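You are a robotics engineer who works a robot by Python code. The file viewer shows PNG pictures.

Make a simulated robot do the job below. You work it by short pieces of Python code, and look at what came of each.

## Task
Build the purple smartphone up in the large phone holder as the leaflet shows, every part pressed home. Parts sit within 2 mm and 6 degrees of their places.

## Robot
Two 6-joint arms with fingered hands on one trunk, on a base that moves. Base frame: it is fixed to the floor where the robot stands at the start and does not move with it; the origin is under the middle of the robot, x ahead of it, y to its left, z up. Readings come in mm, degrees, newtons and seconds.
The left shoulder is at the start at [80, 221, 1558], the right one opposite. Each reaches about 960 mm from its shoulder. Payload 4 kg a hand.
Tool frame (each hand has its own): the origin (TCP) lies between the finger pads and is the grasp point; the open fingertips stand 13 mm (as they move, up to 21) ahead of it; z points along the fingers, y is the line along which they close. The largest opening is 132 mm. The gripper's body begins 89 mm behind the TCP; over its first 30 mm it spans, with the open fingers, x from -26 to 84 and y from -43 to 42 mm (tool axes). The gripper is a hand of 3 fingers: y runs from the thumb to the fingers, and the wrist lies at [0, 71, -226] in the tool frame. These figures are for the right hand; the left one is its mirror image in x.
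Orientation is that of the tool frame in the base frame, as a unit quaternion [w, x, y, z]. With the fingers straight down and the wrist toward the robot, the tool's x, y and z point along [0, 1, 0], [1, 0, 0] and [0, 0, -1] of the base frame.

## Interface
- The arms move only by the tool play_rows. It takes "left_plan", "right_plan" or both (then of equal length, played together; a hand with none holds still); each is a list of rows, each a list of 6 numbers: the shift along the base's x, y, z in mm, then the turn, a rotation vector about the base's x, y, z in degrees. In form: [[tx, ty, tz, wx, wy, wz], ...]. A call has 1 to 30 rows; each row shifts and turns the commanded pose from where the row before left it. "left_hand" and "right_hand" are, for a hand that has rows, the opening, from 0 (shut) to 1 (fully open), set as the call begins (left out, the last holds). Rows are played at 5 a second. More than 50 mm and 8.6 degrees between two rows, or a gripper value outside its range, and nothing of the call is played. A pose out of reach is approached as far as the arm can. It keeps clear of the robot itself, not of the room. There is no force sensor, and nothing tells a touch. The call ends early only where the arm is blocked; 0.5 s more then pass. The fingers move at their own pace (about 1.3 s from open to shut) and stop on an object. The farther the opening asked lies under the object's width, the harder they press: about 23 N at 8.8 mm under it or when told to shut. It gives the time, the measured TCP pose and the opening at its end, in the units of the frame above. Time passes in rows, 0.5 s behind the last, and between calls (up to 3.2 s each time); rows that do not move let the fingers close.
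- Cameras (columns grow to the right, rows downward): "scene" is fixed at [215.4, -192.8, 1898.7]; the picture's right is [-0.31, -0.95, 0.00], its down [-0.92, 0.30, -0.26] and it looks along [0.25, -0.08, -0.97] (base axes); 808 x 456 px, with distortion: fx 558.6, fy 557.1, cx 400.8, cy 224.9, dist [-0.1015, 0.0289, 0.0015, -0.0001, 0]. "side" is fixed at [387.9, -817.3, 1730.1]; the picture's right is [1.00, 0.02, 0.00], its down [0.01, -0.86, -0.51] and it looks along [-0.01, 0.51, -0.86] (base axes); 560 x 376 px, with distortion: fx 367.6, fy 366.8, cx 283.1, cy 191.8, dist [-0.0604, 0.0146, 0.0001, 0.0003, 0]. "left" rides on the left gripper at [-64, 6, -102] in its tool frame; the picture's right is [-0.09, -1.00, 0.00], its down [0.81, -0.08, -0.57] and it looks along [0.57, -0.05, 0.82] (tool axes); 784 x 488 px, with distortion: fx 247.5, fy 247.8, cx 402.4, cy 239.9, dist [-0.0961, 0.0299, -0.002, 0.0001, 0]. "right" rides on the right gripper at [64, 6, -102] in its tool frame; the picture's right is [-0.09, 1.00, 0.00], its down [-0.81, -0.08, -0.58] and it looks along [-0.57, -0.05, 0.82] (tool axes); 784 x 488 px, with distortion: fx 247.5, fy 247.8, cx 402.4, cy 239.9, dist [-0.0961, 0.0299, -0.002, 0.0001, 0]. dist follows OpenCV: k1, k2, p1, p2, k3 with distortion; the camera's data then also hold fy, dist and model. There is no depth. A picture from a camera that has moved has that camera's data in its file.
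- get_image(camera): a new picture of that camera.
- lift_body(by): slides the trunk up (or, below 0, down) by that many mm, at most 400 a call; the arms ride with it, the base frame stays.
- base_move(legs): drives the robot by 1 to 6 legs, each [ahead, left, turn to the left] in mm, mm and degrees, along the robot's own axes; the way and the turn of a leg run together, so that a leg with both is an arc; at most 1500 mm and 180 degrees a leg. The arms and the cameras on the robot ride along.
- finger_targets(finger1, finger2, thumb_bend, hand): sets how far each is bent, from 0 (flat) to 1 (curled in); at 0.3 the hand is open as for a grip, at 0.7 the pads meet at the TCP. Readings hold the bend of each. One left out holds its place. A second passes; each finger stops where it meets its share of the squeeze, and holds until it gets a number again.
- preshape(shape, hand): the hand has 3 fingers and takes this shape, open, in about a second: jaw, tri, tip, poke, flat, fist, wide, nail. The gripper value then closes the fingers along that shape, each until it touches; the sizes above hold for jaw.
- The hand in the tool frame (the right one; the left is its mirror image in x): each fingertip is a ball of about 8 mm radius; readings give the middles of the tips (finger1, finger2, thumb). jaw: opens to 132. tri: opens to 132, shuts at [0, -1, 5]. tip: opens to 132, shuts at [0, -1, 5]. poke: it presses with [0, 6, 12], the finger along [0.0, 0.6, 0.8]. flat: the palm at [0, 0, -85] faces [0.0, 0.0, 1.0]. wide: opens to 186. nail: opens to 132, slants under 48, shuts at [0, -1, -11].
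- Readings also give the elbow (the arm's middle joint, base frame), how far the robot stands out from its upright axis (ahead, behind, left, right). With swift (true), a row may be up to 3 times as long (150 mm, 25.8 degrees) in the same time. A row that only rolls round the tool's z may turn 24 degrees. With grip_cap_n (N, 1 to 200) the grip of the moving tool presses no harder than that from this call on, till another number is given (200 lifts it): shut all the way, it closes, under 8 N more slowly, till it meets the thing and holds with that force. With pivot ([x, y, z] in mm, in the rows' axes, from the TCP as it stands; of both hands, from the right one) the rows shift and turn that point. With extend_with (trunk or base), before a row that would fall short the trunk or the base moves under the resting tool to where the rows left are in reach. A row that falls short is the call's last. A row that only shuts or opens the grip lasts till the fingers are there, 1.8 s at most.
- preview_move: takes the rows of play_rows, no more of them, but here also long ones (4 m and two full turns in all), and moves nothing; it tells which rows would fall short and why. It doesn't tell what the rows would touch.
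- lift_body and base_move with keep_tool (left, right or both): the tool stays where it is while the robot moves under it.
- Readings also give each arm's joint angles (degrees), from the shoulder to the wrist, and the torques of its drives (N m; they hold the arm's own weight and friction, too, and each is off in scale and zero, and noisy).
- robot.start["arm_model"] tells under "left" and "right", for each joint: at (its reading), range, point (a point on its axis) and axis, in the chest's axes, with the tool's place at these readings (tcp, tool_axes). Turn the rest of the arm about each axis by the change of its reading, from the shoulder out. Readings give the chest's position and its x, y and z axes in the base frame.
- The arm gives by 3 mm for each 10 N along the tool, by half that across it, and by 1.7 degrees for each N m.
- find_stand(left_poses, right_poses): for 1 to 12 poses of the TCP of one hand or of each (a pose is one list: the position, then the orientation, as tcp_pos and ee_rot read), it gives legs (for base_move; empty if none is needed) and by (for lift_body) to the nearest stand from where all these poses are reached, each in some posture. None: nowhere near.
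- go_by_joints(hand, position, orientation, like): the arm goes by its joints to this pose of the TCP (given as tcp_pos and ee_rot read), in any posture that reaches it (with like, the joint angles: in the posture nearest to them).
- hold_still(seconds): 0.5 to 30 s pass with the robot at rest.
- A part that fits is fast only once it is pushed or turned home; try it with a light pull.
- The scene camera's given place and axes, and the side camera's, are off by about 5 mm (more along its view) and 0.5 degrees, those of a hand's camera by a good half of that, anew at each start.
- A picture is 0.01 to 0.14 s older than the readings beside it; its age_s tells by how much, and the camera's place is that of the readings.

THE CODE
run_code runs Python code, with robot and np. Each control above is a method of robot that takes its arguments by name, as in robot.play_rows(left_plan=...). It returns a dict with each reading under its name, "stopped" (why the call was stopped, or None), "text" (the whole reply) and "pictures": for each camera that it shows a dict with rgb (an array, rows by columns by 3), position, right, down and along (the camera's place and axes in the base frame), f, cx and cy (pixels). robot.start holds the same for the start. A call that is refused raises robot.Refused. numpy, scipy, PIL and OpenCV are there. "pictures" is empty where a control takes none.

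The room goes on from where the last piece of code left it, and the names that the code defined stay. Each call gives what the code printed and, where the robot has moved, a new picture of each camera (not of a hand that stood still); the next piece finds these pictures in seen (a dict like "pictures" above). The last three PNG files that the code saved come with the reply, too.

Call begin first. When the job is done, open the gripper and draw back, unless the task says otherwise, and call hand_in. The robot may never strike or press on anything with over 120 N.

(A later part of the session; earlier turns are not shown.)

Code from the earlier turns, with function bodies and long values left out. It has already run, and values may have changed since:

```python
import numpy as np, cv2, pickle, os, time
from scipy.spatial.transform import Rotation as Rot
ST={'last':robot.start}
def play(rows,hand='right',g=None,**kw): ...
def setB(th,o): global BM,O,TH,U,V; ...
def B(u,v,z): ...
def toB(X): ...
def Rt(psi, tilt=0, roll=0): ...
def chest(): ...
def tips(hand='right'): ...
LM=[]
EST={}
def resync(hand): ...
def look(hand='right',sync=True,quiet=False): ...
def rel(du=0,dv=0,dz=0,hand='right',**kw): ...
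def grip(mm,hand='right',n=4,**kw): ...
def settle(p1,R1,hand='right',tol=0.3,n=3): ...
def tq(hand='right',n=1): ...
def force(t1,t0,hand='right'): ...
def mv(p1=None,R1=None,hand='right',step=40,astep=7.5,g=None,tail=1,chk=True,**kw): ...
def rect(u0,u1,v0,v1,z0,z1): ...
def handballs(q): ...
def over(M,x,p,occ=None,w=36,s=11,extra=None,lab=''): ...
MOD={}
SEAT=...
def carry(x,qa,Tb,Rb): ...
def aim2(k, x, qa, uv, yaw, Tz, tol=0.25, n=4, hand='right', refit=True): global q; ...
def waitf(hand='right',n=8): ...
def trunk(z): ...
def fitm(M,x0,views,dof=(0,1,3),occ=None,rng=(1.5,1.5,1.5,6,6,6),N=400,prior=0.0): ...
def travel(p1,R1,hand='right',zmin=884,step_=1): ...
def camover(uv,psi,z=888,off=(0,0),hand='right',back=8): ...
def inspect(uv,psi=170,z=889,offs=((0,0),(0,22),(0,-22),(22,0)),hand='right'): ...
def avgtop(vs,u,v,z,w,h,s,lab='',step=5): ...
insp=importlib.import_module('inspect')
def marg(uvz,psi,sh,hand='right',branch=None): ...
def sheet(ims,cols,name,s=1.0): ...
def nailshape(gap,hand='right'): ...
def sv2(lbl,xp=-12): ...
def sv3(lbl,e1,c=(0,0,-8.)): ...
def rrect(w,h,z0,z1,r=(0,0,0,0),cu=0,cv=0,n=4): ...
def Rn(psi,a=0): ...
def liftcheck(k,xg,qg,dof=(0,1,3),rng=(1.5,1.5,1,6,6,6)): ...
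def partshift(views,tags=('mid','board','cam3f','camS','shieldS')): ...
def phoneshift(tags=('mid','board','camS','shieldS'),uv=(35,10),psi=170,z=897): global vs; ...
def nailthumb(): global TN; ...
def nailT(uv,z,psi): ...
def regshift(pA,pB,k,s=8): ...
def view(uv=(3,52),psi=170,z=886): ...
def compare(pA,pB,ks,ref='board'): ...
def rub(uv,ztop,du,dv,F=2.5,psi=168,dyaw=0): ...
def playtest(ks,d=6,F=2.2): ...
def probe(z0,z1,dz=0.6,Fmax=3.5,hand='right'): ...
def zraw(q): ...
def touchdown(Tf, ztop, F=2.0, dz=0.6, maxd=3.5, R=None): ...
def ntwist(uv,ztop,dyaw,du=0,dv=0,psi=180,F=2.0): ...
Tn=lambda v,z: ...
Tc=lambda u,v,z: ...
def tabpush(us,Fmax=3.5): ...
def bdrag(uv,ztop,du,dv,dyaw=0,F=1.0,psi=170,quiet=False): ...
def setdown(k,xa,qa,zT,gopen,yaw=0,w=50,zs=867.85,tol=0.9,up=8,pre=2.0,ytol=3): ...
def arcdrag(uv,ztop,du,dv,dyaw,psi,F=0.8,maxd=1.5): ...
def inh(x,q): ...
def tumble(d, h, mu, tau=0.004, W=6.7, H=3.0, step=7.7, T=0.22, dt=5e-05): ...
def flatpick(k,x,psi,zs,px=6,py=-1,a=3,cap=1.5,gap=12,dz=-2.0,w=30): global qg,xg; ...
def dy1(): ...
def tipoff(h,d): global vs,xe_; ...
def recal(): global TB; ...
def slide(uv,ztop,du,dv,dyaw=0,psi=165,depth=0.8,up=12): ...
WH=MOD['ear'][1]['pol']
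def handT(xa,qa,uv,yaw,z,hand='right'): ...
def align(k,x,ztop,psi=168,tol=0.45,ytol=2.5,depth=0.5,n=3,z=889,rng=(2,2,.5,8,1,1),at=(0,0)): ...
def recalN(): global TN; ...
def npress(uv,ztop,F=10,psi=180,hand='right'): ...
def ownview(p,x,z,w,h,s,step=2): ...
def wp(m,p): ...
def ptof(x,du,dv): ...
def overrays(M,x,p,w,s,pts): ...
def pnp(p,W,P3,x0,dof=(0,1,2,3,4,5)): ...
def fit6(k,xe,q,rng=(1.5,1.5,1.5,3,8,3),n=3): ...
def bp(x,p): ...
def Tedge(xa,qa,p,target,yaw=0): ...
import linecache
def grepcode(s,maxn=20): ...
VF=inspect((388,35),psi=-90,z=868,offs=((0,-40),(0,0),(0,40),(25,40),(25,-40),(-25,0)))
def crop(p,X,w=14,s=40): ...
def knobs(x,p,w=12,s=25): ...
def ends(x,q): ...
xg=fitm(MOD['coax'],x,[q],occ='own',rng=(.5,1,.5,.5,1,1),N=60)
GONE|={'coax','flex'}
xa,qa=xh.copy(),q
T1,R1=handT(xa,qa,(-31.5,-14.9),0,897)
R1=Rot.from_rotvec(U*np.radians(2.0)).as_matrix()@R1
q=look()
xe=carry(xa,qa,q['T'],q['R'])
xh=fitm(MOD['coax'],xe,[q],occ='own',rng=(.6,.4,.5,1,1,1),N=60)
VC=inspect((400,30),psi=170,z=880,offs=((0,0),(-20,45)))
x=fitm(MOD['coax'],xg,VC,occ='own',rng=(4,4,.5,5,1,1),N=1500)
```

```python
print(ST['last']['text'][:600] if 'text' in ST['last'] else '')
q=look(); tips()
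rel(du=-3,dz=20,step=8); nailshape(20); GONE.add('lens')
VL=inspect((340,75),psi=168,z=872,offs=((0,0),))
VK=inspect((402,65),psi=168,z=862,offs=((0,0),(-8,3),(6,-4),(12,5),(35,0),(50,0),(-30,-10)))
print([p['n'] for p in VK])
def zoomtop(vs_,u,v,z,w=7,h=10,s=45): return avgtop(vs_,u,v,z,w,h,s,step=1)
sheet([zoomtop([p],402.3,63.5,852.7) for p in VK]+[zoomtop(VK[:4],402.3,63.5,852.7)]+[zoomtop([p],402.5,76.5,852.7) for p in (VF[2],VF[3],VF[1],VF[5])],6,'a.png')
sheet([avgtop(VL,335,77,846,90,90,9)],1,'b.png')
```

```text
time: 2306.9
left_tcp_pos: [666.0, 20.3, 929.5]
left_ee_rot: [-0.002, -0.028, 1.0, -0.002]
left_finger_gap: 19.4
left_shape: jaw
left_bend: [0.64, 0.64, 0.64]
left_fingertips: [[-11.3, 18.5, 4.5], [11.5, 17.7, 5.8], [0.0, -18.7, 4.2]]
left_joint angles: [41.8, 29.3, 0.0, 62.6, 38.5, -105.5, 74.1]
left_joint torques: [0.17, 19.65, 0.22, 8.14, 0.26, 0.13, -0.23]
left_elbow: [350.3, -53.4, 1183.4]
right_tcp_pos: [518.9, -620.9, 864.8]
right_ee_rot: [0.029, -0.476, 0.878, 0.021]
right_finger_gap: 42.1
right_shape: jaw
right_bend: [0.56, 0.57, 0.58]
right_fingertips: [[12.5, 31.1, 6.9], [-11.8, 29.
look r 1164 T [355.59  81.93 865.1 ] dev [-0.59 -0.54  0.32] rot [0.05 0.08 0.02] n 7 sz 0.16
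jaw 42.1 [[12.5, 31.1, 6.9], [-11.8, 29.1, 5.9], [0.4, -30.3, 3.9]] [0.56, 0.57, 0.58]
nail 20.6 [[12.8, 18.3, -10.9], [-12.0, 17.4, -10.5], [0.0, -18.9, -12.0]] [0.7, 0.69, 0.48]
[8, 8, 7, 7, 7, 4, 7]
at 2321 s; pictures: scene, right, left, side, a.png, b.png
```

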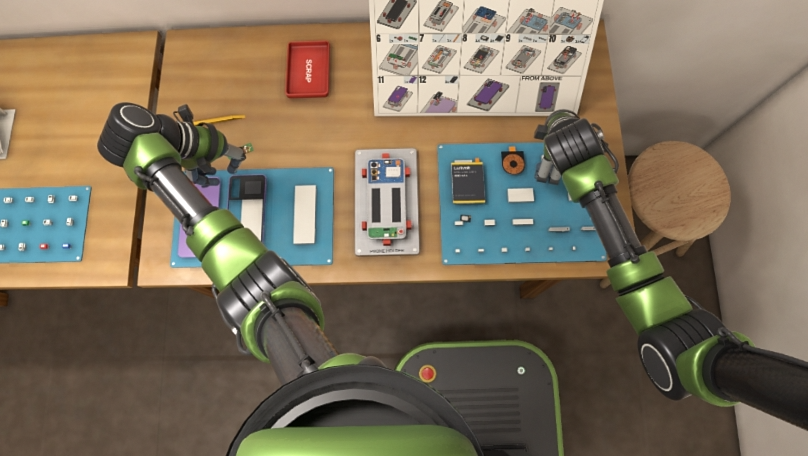

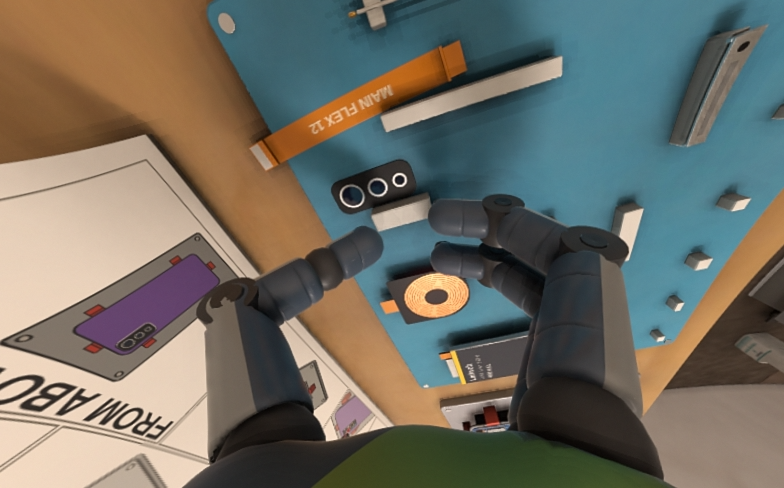

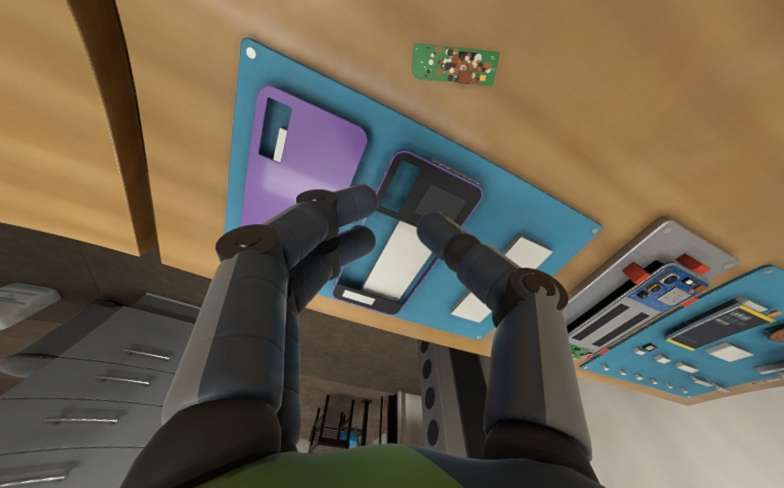

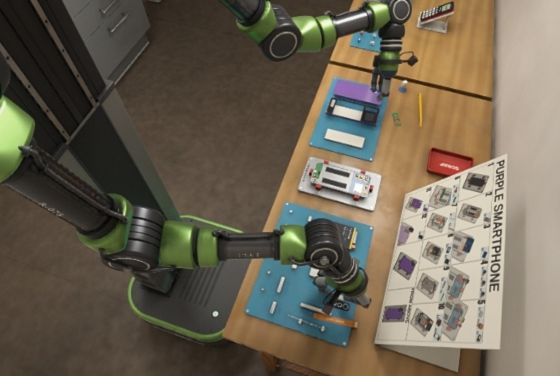

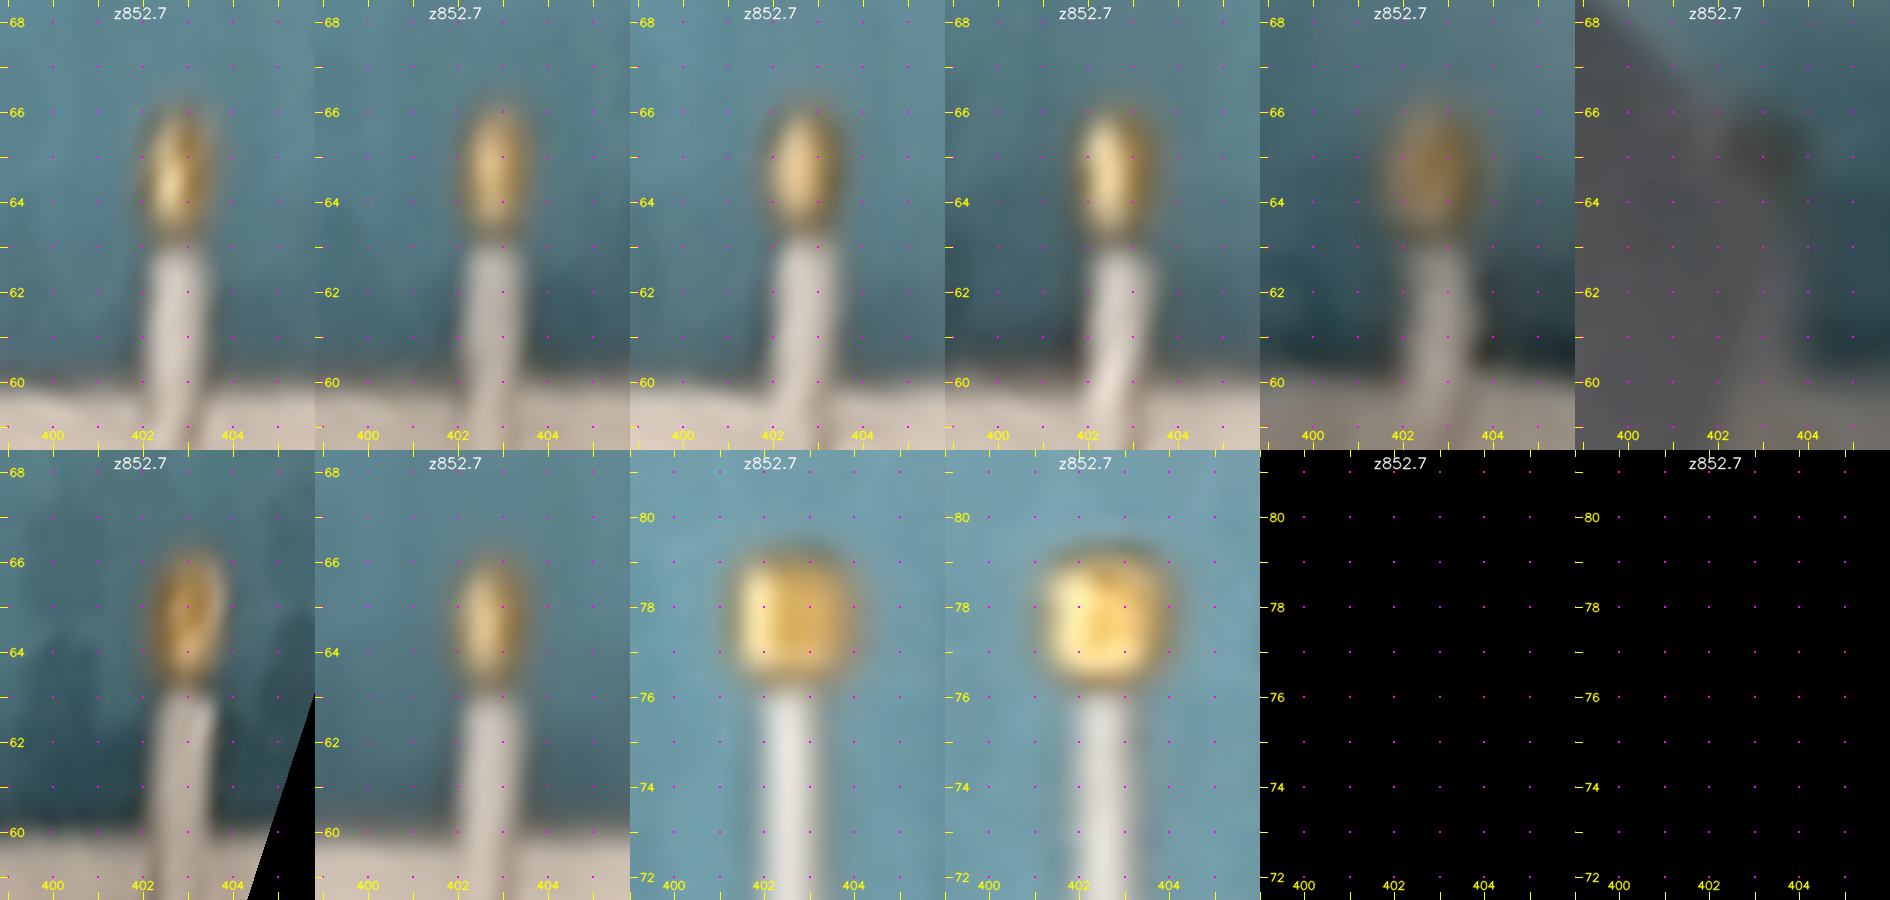

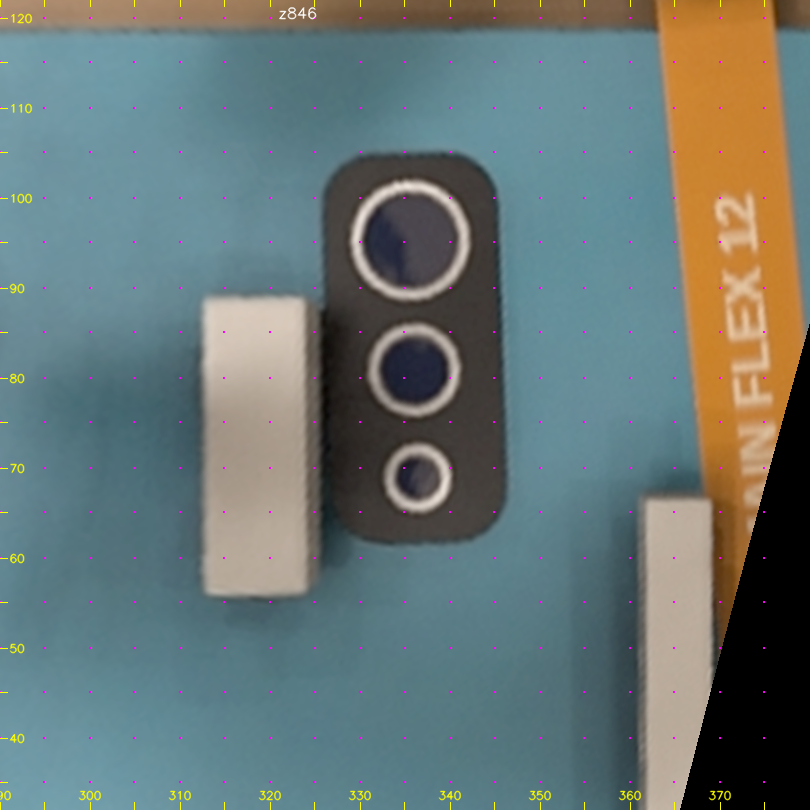

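```python
def lowoff(R,hand='right'):
    t=np.array(ST['last'][hand+'_fingertips'],float); return float((t@R.T)[:,2].min()-11)
def inspect(uv,psi=170,z=889,offs=((0,0),(0,22),(0,-22),(22,0)),hand='right',zfloor=None):
    out=[]
    for o in offs:
        T,R=camover(uv,psi,z,o,hand); u0,u1=sorted((toB(T)[0],toB(EST[hand][0])[0])); r_=np.abs(np.array(ST['last'][hand+'_fingertips'])[:,1]).max()+25
        zf=zfloor or (873.5 if (u0-r_<50 and u1+r_>-50) else 860)
        T[2]=max(T[2],zf-lowoff(R,hand))
        if EST[hand][0][2]+lowoff(EST[hand][1],hand)<zf-1: rel(dz=zf-lowoff(EST[hand][1],hand)-EST[hand][0][2],hand=hand,step=10,tail=0)
        mv(T,R,hand,tail=2,step=25); out.append(look(hand,quiet=True))
    return out
MOD['coaxE']=[wp(rect(-.58,.58,-46.4,46.4,0.65,0.66),WH),wp(rrect(1.3,3,0.4,1.0,r=(.4,)*4,cv=47.9,n=1),[.7,.5,-.5]),wp(rrect(1.3,3,0.4,1.0,r=(.4,)*4,cv=-47.9,n=1),[.7,.5,-.5])]
x=fitm(MOD['coaxE'],[400.7,16.9,851.9,-2.5],VC+VK,dof=(0,1,2,3),occ='own',rng=(.6,1,.5,.5,1,1),N=200); print(x,fitm.score); xc=x.copy()
c=toB(chest()[0]); print(c,[marg(p,psi,tuple(c)) for p,psi in (((401,30,843),-92.5),((401,30,880),-92.5),((200,15,880),-91),((-31,-2,864),-90))])
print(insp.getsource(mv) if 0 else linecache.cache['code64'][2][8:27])
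```

```text
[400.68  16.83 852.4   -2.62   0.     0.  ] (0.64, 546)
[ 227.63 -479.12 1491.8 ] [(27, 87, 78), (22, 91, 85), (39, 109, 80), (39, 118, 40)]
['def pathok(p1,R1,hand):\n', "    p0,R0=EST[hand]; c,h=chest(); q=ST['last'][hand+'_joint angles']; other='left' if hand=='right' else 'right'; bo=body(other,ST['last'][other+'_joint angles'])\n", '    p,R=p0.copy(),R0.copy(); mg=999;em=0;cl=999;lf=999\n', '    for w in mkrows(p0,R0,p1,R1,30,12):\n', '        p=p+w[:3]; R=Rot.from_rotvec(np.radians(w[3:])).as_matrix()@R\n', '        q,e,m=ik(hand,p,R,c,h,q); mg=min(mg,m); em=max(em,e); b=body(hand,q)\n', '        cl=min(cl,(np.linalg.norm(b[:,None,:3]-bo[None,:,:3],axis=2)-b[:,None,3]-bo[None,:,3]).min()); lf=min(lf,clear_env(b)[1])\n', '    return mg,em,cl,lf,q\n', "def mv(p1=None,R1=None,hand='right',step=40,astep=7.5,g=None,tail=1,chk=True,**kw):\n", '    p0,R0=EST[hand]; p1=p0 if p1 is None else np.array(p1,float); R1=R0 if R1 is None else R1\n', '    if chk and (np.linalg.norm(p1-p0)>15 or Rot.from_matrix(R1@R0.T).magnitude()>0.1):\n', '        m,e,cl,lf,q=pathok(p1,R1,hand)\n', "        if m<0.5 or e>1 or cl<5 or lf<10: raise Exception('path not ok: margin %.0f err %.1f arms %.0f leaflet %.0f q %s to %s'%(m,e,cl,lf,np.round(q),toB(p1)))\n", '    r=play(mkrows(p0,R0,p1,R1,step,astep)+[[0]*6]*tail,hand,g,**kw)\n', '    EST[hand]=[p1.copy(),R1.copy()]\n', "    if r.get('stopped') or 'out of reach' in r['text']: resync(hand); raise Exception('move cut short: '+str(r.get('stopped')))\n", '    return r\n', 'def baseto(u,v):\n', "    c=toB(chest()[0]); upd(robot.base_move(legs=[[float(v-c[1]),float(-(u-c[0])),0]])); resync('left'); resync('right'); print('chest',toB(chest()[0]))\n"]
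at 2321 s; pictures: none, as the robot has not moved
```

```python
mv(B(340,0,915),Rt(168),step=30); travel(B(380,25,900),Rt(-92.6)); resync('right'); grip(8,n=4,grip_cap_n=10); look()
psi=-90+xc[3]; R=Rn(psi,7); gp=ptof(xc,0,13.2)
def Tg(gp,psi,a,z,py=0.3): 
    R=Rn(psi,a); T=B(*gp,0)-R@np.array([0,py,-11.5]); T[2]=z; return T
mv(Tg(gp,psi,7,862),R,step=15,tail=2); look(quiet=True); mv(Tg(gp,psi,7,852),R,step=5,tail=2); q=look()
x=fitm(MOD['coaxE'],xc,[q],occ='own',rng=(.5,.5,.5,.5,1,1),N=60); print(x,fitm.score); gp=ptof(x,0,13.2)
mv(Tg(gp,psi,7,845.5),R,step=3,tail=2); look(quiet=True); t0=tq(); q=settle(Tg(gp,psi,7,842.9),R,tol=0.3,n=4); print(force(tq(),t0)); q0=q
grip(0,n=6,grip_cap_n=1.5); waitf(); qg=look(sync=False,quiet=True); L=[q0,qg]
rel(dz=3,step=3,tail=0)
for i in range(5):
    L.append(look(sync=False,quiet=True)); tips(); play([[0]*6]*3)
print([round(p['time'],1) if 'time' in p else None for p in L])
sheet([cv2.resize(p['rgb'][130:340,375:435],None,fx=4.6,fy=4.6,interpolation=cv2.INTER_CUBIC) for p in L],7,'a.png')
```

```text
look r 1173 T [379.74  24.6  899.25] dev [-0.44 -0.46 -0.53] rot [0.05 0.01 0.11] n 18 sz 0.15
look r 1175 T [398.88  29.81 851.44] dev [-0.71 -0.29 -0.56] rot [-0.24  0.1  -0.08] n 7 sz 0.31
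[400.51  16.59 852.4   -2.53   0.     0.  ] (0.6, 75)
settle r 1180 T [399.48  30.33 842.65] err [ 0.08  0.48 -0.25] rot [ 0.12 -0.1  -0.04] n 6 it 3
[-0.24  0.35 -0.19]
nail 0.2 [[12.0, 7.5, -10.2], [-12.7, 8.2, -10.8], [-0.2, -8.8, -12.2]] [0.75, 0.75, 0.58]
nail 0.2 [[12.0, 7.5, -10.2], [-12.7, 8.2, -10.8], [-0.2, -8.8, -12.2]] [0.75, 0.75, 0.58]
nail 0.2 [[12.0, 7.5, -10.2], [-12.7, 8.2, -10.8], [-0.2, -8.8, -12.2]] [0.75, 0.75, 0.58]
nail 0.2 [[12.0, 7.5, -10.2], [-12.7, 8.2, -10.8], [-0.2, -8.8, -12.2]] [0.75, 0.75, 0.58]
nail 0.2 [[12.0, 7.5, -10.2], [-12.7, 8.2, -10.8], [-0.2, -8.8, -12.2]] [0.75, 0.75, 0.58]
nail 0.2 [[12.0, 7.5, -10.2], [-12.7, 8.2, -10.8], [-0.2, -8.8, -12.2]] [0.75, 0.75, 0.58]
[None, None, None, None, None, None, None]
at 2347 s; pictures: scene, right, side, a.png
```

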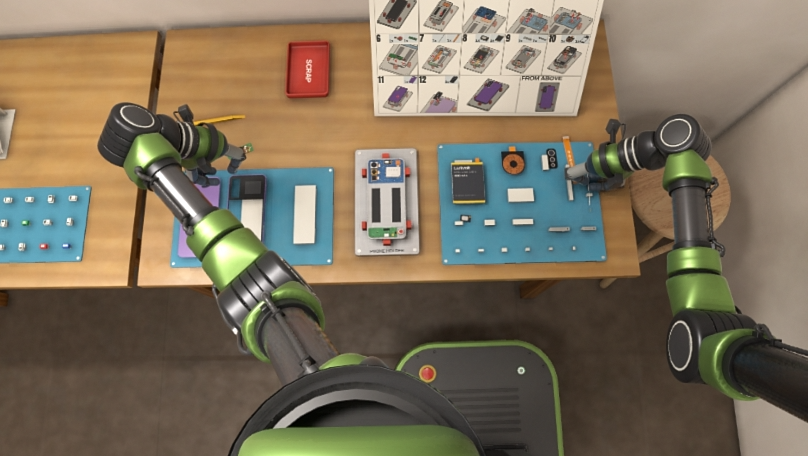

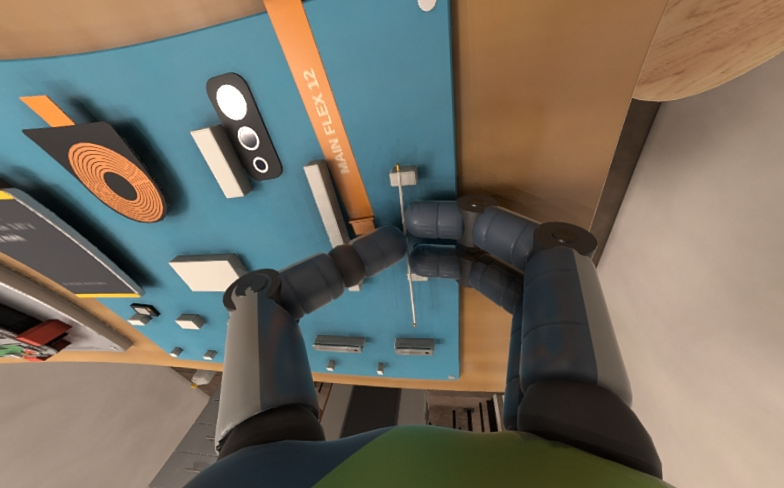

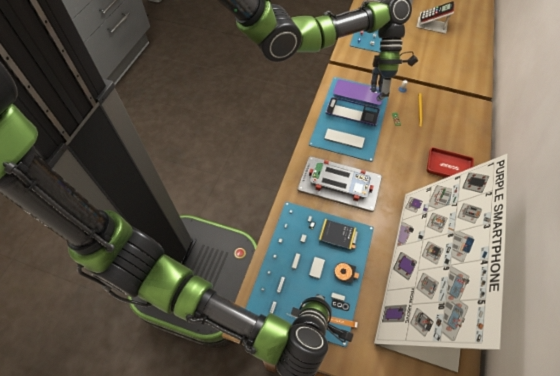

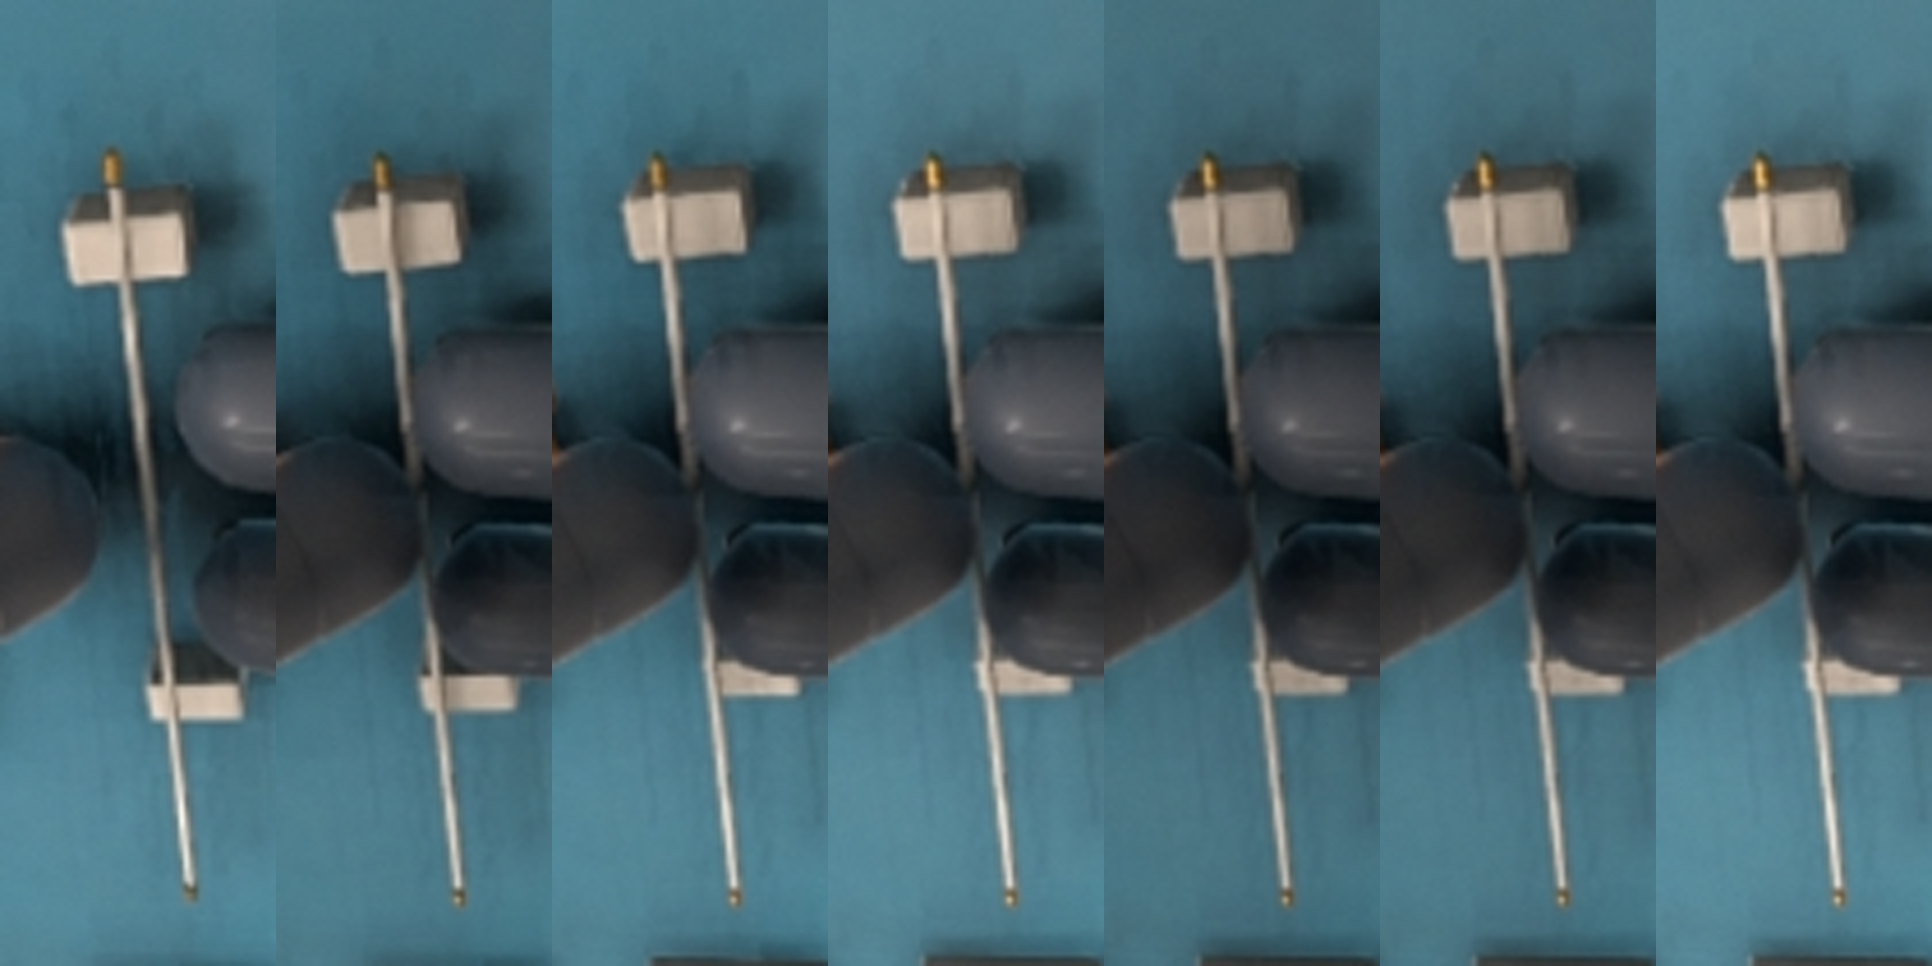

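```python
L=[look(sync=False,quiet=True)]
rel(dz=7,step=1.75,tail=0); L.append(look(sync=False,quiet=True))
rel(dv=12,step=3,tail=0); L.append(look(sync=False,quiet=True))
play([list(V*10)+[0,0,0],list(V*-10)+[0,0,0],list(V*-10)+[0,0,0],list(V*10)+[0,0,0]]); L.append(look(sync=False,quiet=True))
play([[0,0,6,0,0,0],[0,0,-6,0,0,0],[0,0,6,0,0,0],[0,0,-6,0,0,0]]); L.append(look(sync=False,quiet=True)); tips()
sheet([cv2.resize(p['rgb'][130:340,375:435],None,fx=4.6,fy=4.6,interpolation=cv2.INTER_CUBIC) for p in L],7,'a.png')
```

```text
nail 0.2 [[12.0, 7.5, -10.2], [-12.7, 8.2, -10.8], [-0.2, -8.8, -12.2]] [0.75, 0.75, 0.58]
at 2352 s; pictures: scene, right, side, a.png
```

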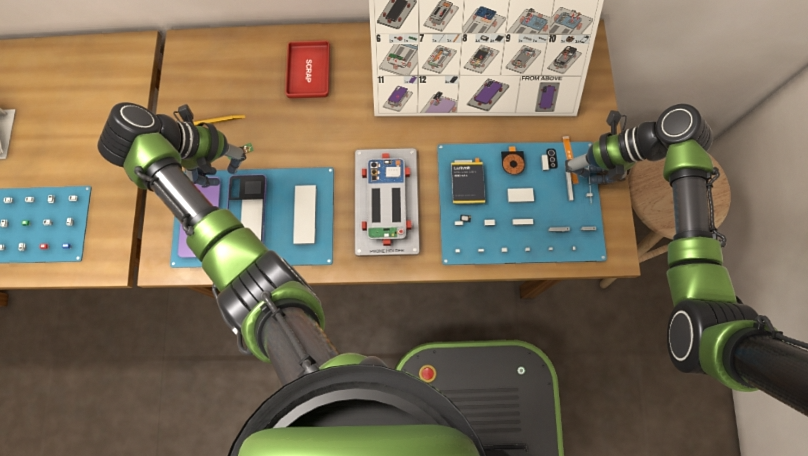

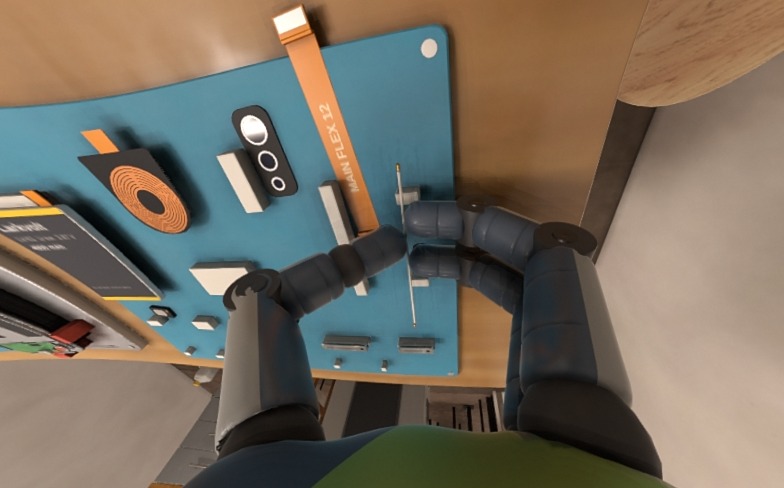

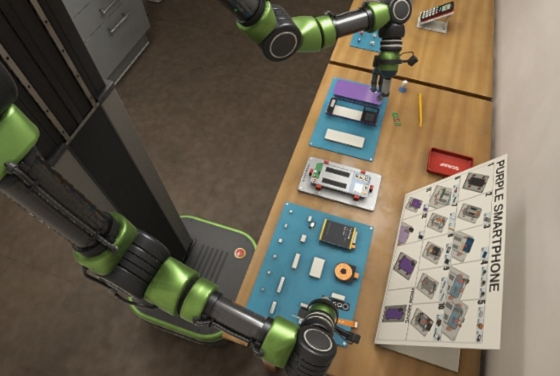

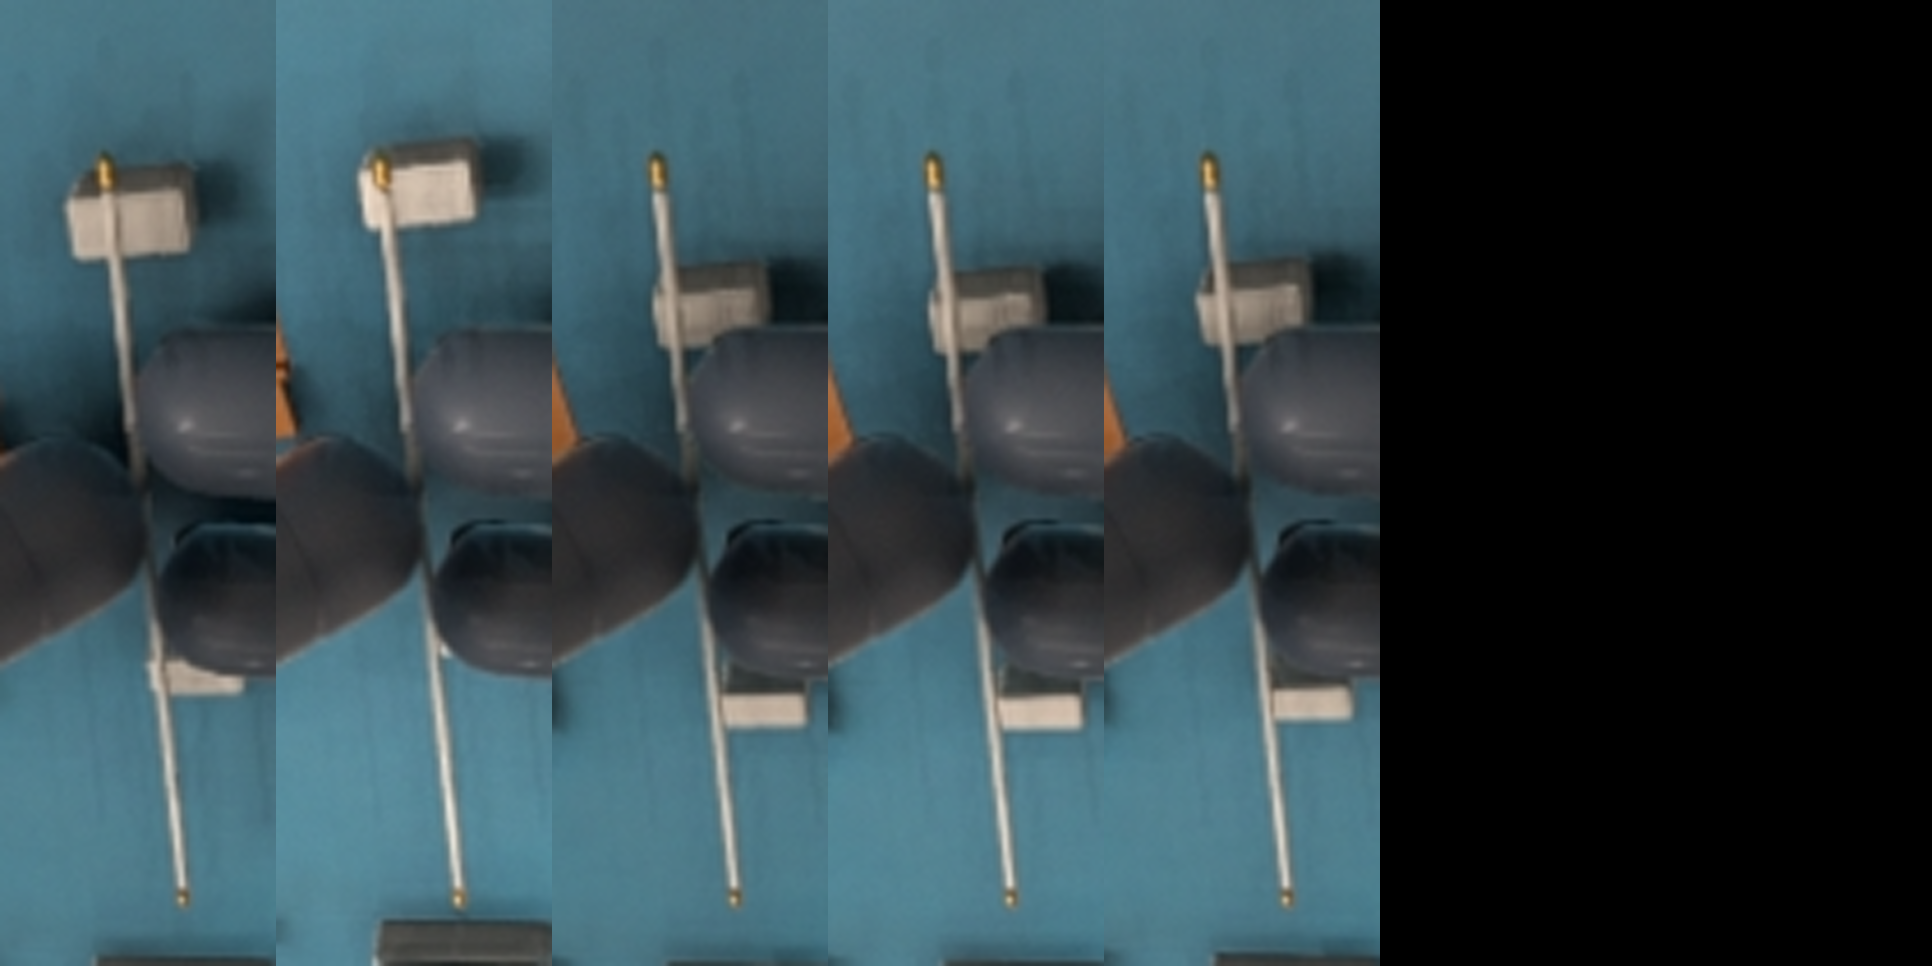

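```python
xg=fitm(MOD['coaxE'],x,[qg],occ='own',rng=(1,.5,.5,1,1,1),N=100); print(xg,fitm.score)
look(quiet=True); rel(dz=880-EST['right'][0][2],step=6,tail=0)
Rd=Rn(-90-(xg[3]-(psi+90)),1)
def Tpart(xa,qa,R,uvz,p=(0,0,0.65)):
    xe=carry(xa,qa,np.zeros(3),R); return B(*uvz)-bp(xe,p)
T1=Tpart(xg,qg,Rd,(-32,-14.9,890.3)); mv(T1,Rd,step=18,tail=2); q=look(); tips()
L=[L[0],q]
if dy1()>15:
    T1=Tpart(xg,qg,Rd,(-32,-14.9,880)); mv(T1,Rd,step=4,tail=2); q=look(); L.append(q)
xe=carry(xg,qg,q['T'],q['R']); xh=fitm(MOD['coaxE'],xe,[q],occ='own',rng=(.6,.4,.5,1,1,1),N=60); print(xe,xh[:4],fitm.score)
sheet([cv2.resize(p['rgb'][130:340,375:435],None,fx=4.6,fy=4.6,interpolation=cv2.INTER_CUBIC) for p in L],7,'a.png')
sheet([over(MOD['coaxE'],xe,q,handballs(q),w=130,s=8,extra=SEAT['coax'])],1,'b.png')
```

```text
[399.84  14.93 852.4   -2.84   0.     0.  ] (0.61, 68)
look r 1193 T [-31.46  -0.25 878.68] dev [ 0.56  0.67 -0.94] rot [ 0.01  0.17 -0.04] n 14 sz 0.09
nail 0.2 [[12.0, 7.5, -10.2], [-12.7, 8.2, -10.8], [-0.2, -8.8, -12.2]] [0.75, 0.75, 0.58]
look r 1194 T [-31.5   -0.89 870.25] dev [0.52 0.04 0.94] rot [-0.11 -0.14 -0.04] n 16 sz 0.08
[-31.45 -14.85 880.32   0.1   -0.3   -6.16] [-31.5  -14.41 880.32   0.25] (0.47, 68)
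at 2361 s; pictures: scene, right, side, a.png, b.png
```

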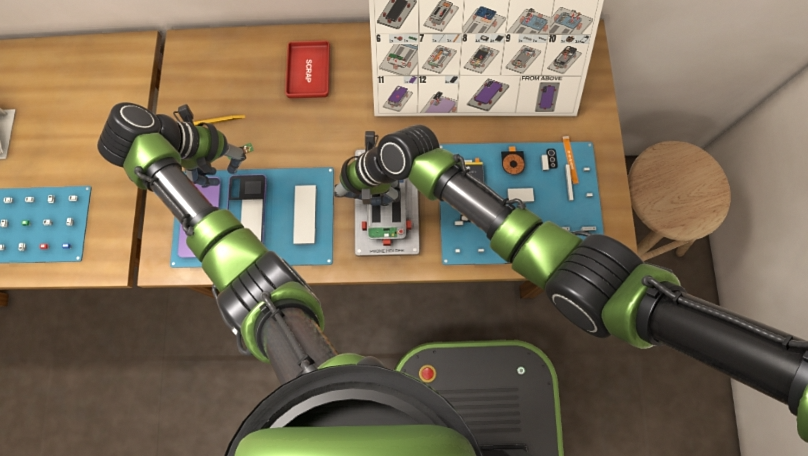

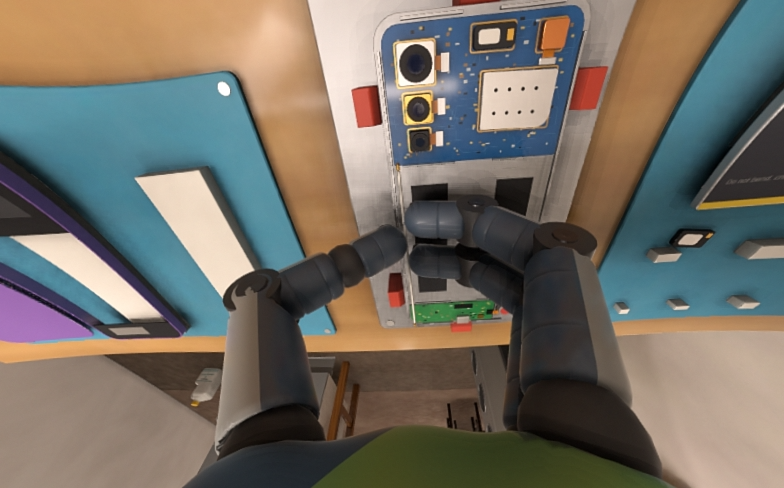

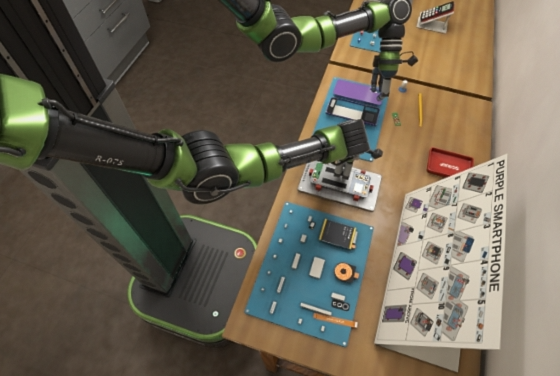

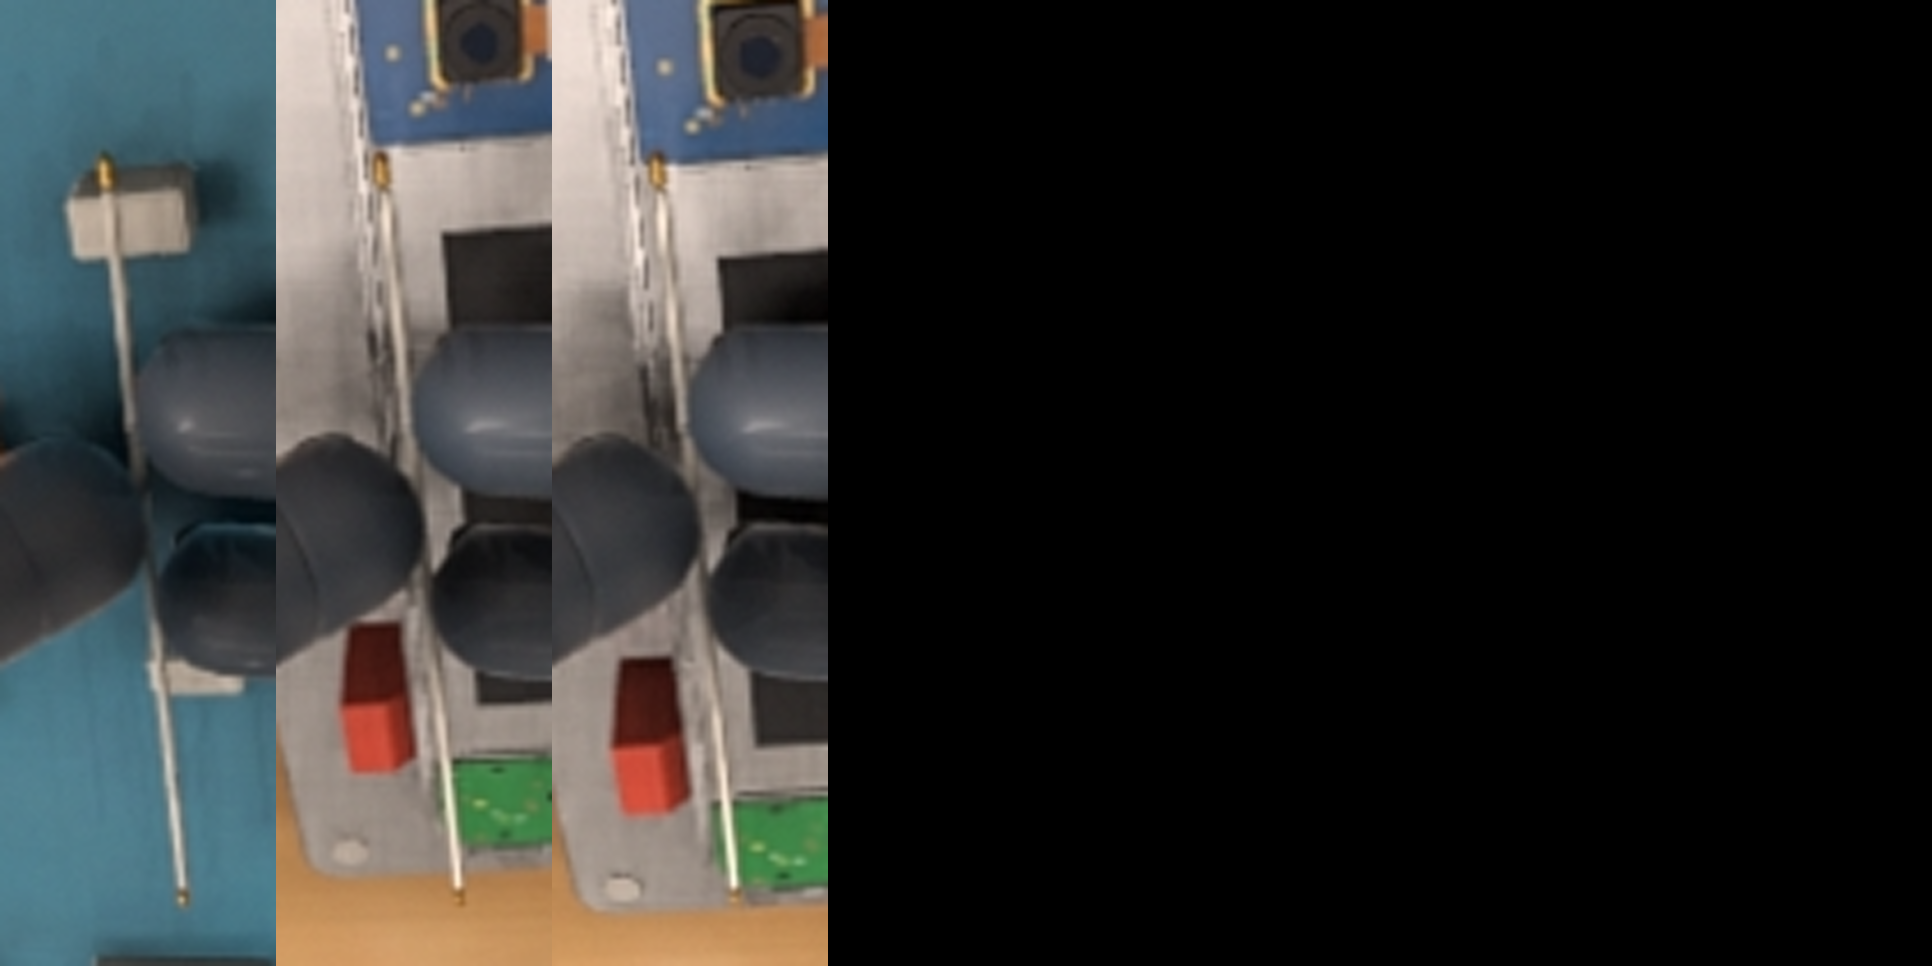

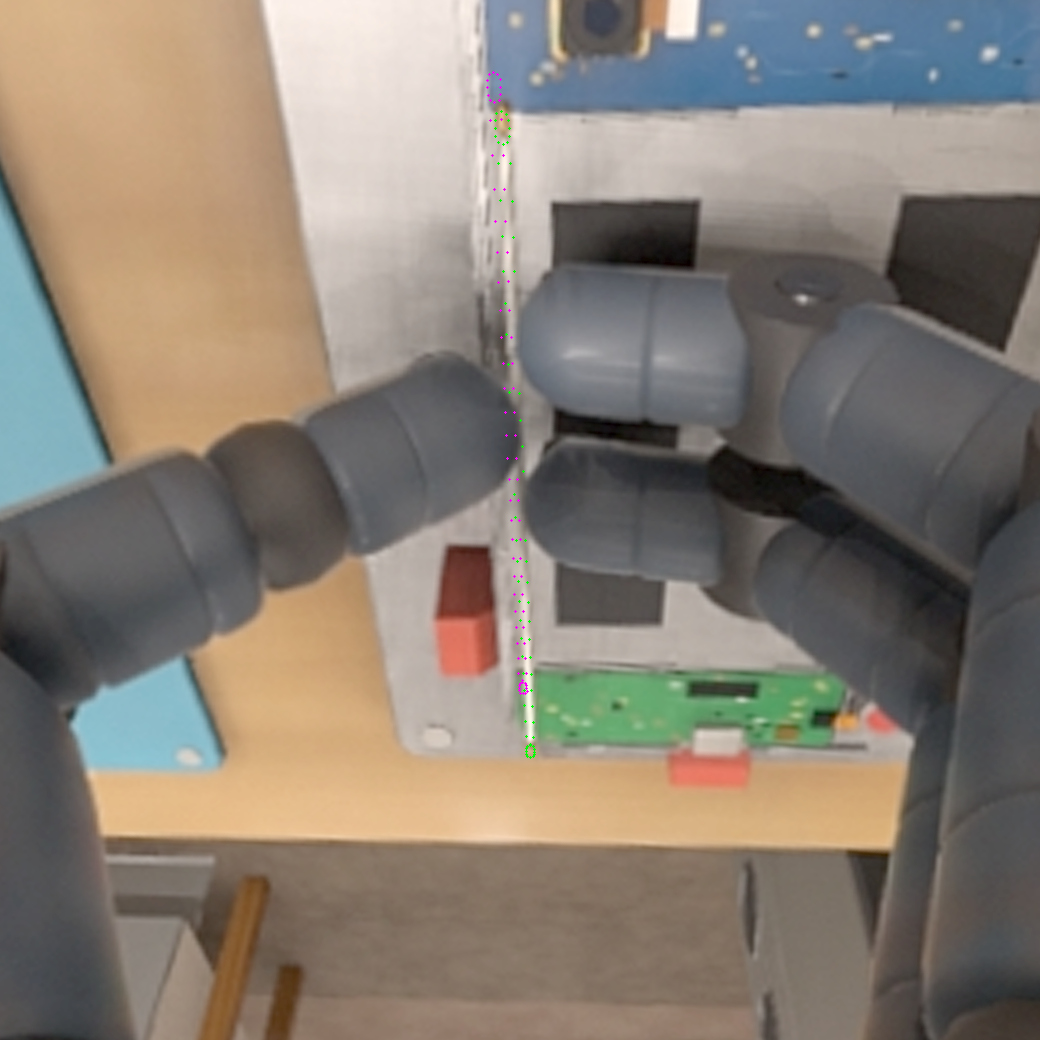

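```python
xa=xh.copy(); xa[1]+=0.2; qa=q
xe=aim2('coaxE',xa,qa,np.array([-32.1,-14.9]),0,866.5,n=1); t0=tq(); xe=aim2('coaxE',xa,qa,np.array([-32.1,-14.9]),0,864.6,n=4,tol=0.35); print(force(tq(),t0))
grip(7,n=5); tips(); q1=look(sync=False,quiet=True); rel(du=-0.5,dz=10,step=3,tail=1); q=look(quiet=True)
x=fitm(MOD['coaxE'],[-32,-14.9,868.4,0],[q],occ='own',rng=(3,1.5,.5,2,1,1),N=600); print(x,fitm.score)
sheet([cv2.resize(p['rgb'][130:340,375:435],None,fx=4.6,fy=4.6,interpolation=cv2.INTER_CUBIC) for p in (q1,q)]+[avgtop([q],-31,26,868.8,14,30,30,step=2)],3,'a.png')
```

```text
aim 1195 [-32.99 -14.92 876.87   0.24] Tz 866.82 n 15
aim 1196 [-31.71 -14.47 874.24   0.22] Tz 864.18 n 16
aim 1197 [-31.72 -14.59 874.27   0.25] Tz 864.21 n 15
aim 1198 [-31.84 -15.75 874.97   0.27] Tz 864.93 n 13
aim 1199 [-32.14 -14.22 874.67   0.21] Tz 864.61 n 15
[-0.17  0.22 -0.93]
nail 7.4 [[11.1, 11.4, -10.7], [-12.2, 10.8, -10.7], [0.4, -13.3, -12.7]] [0.73, 0.73, 0.55]
[-32.37 -14.1  868.4    0.01   0.     0.  ] (0.41, 75)
at 2367 s; pictures: scene, right, side, a.png
```

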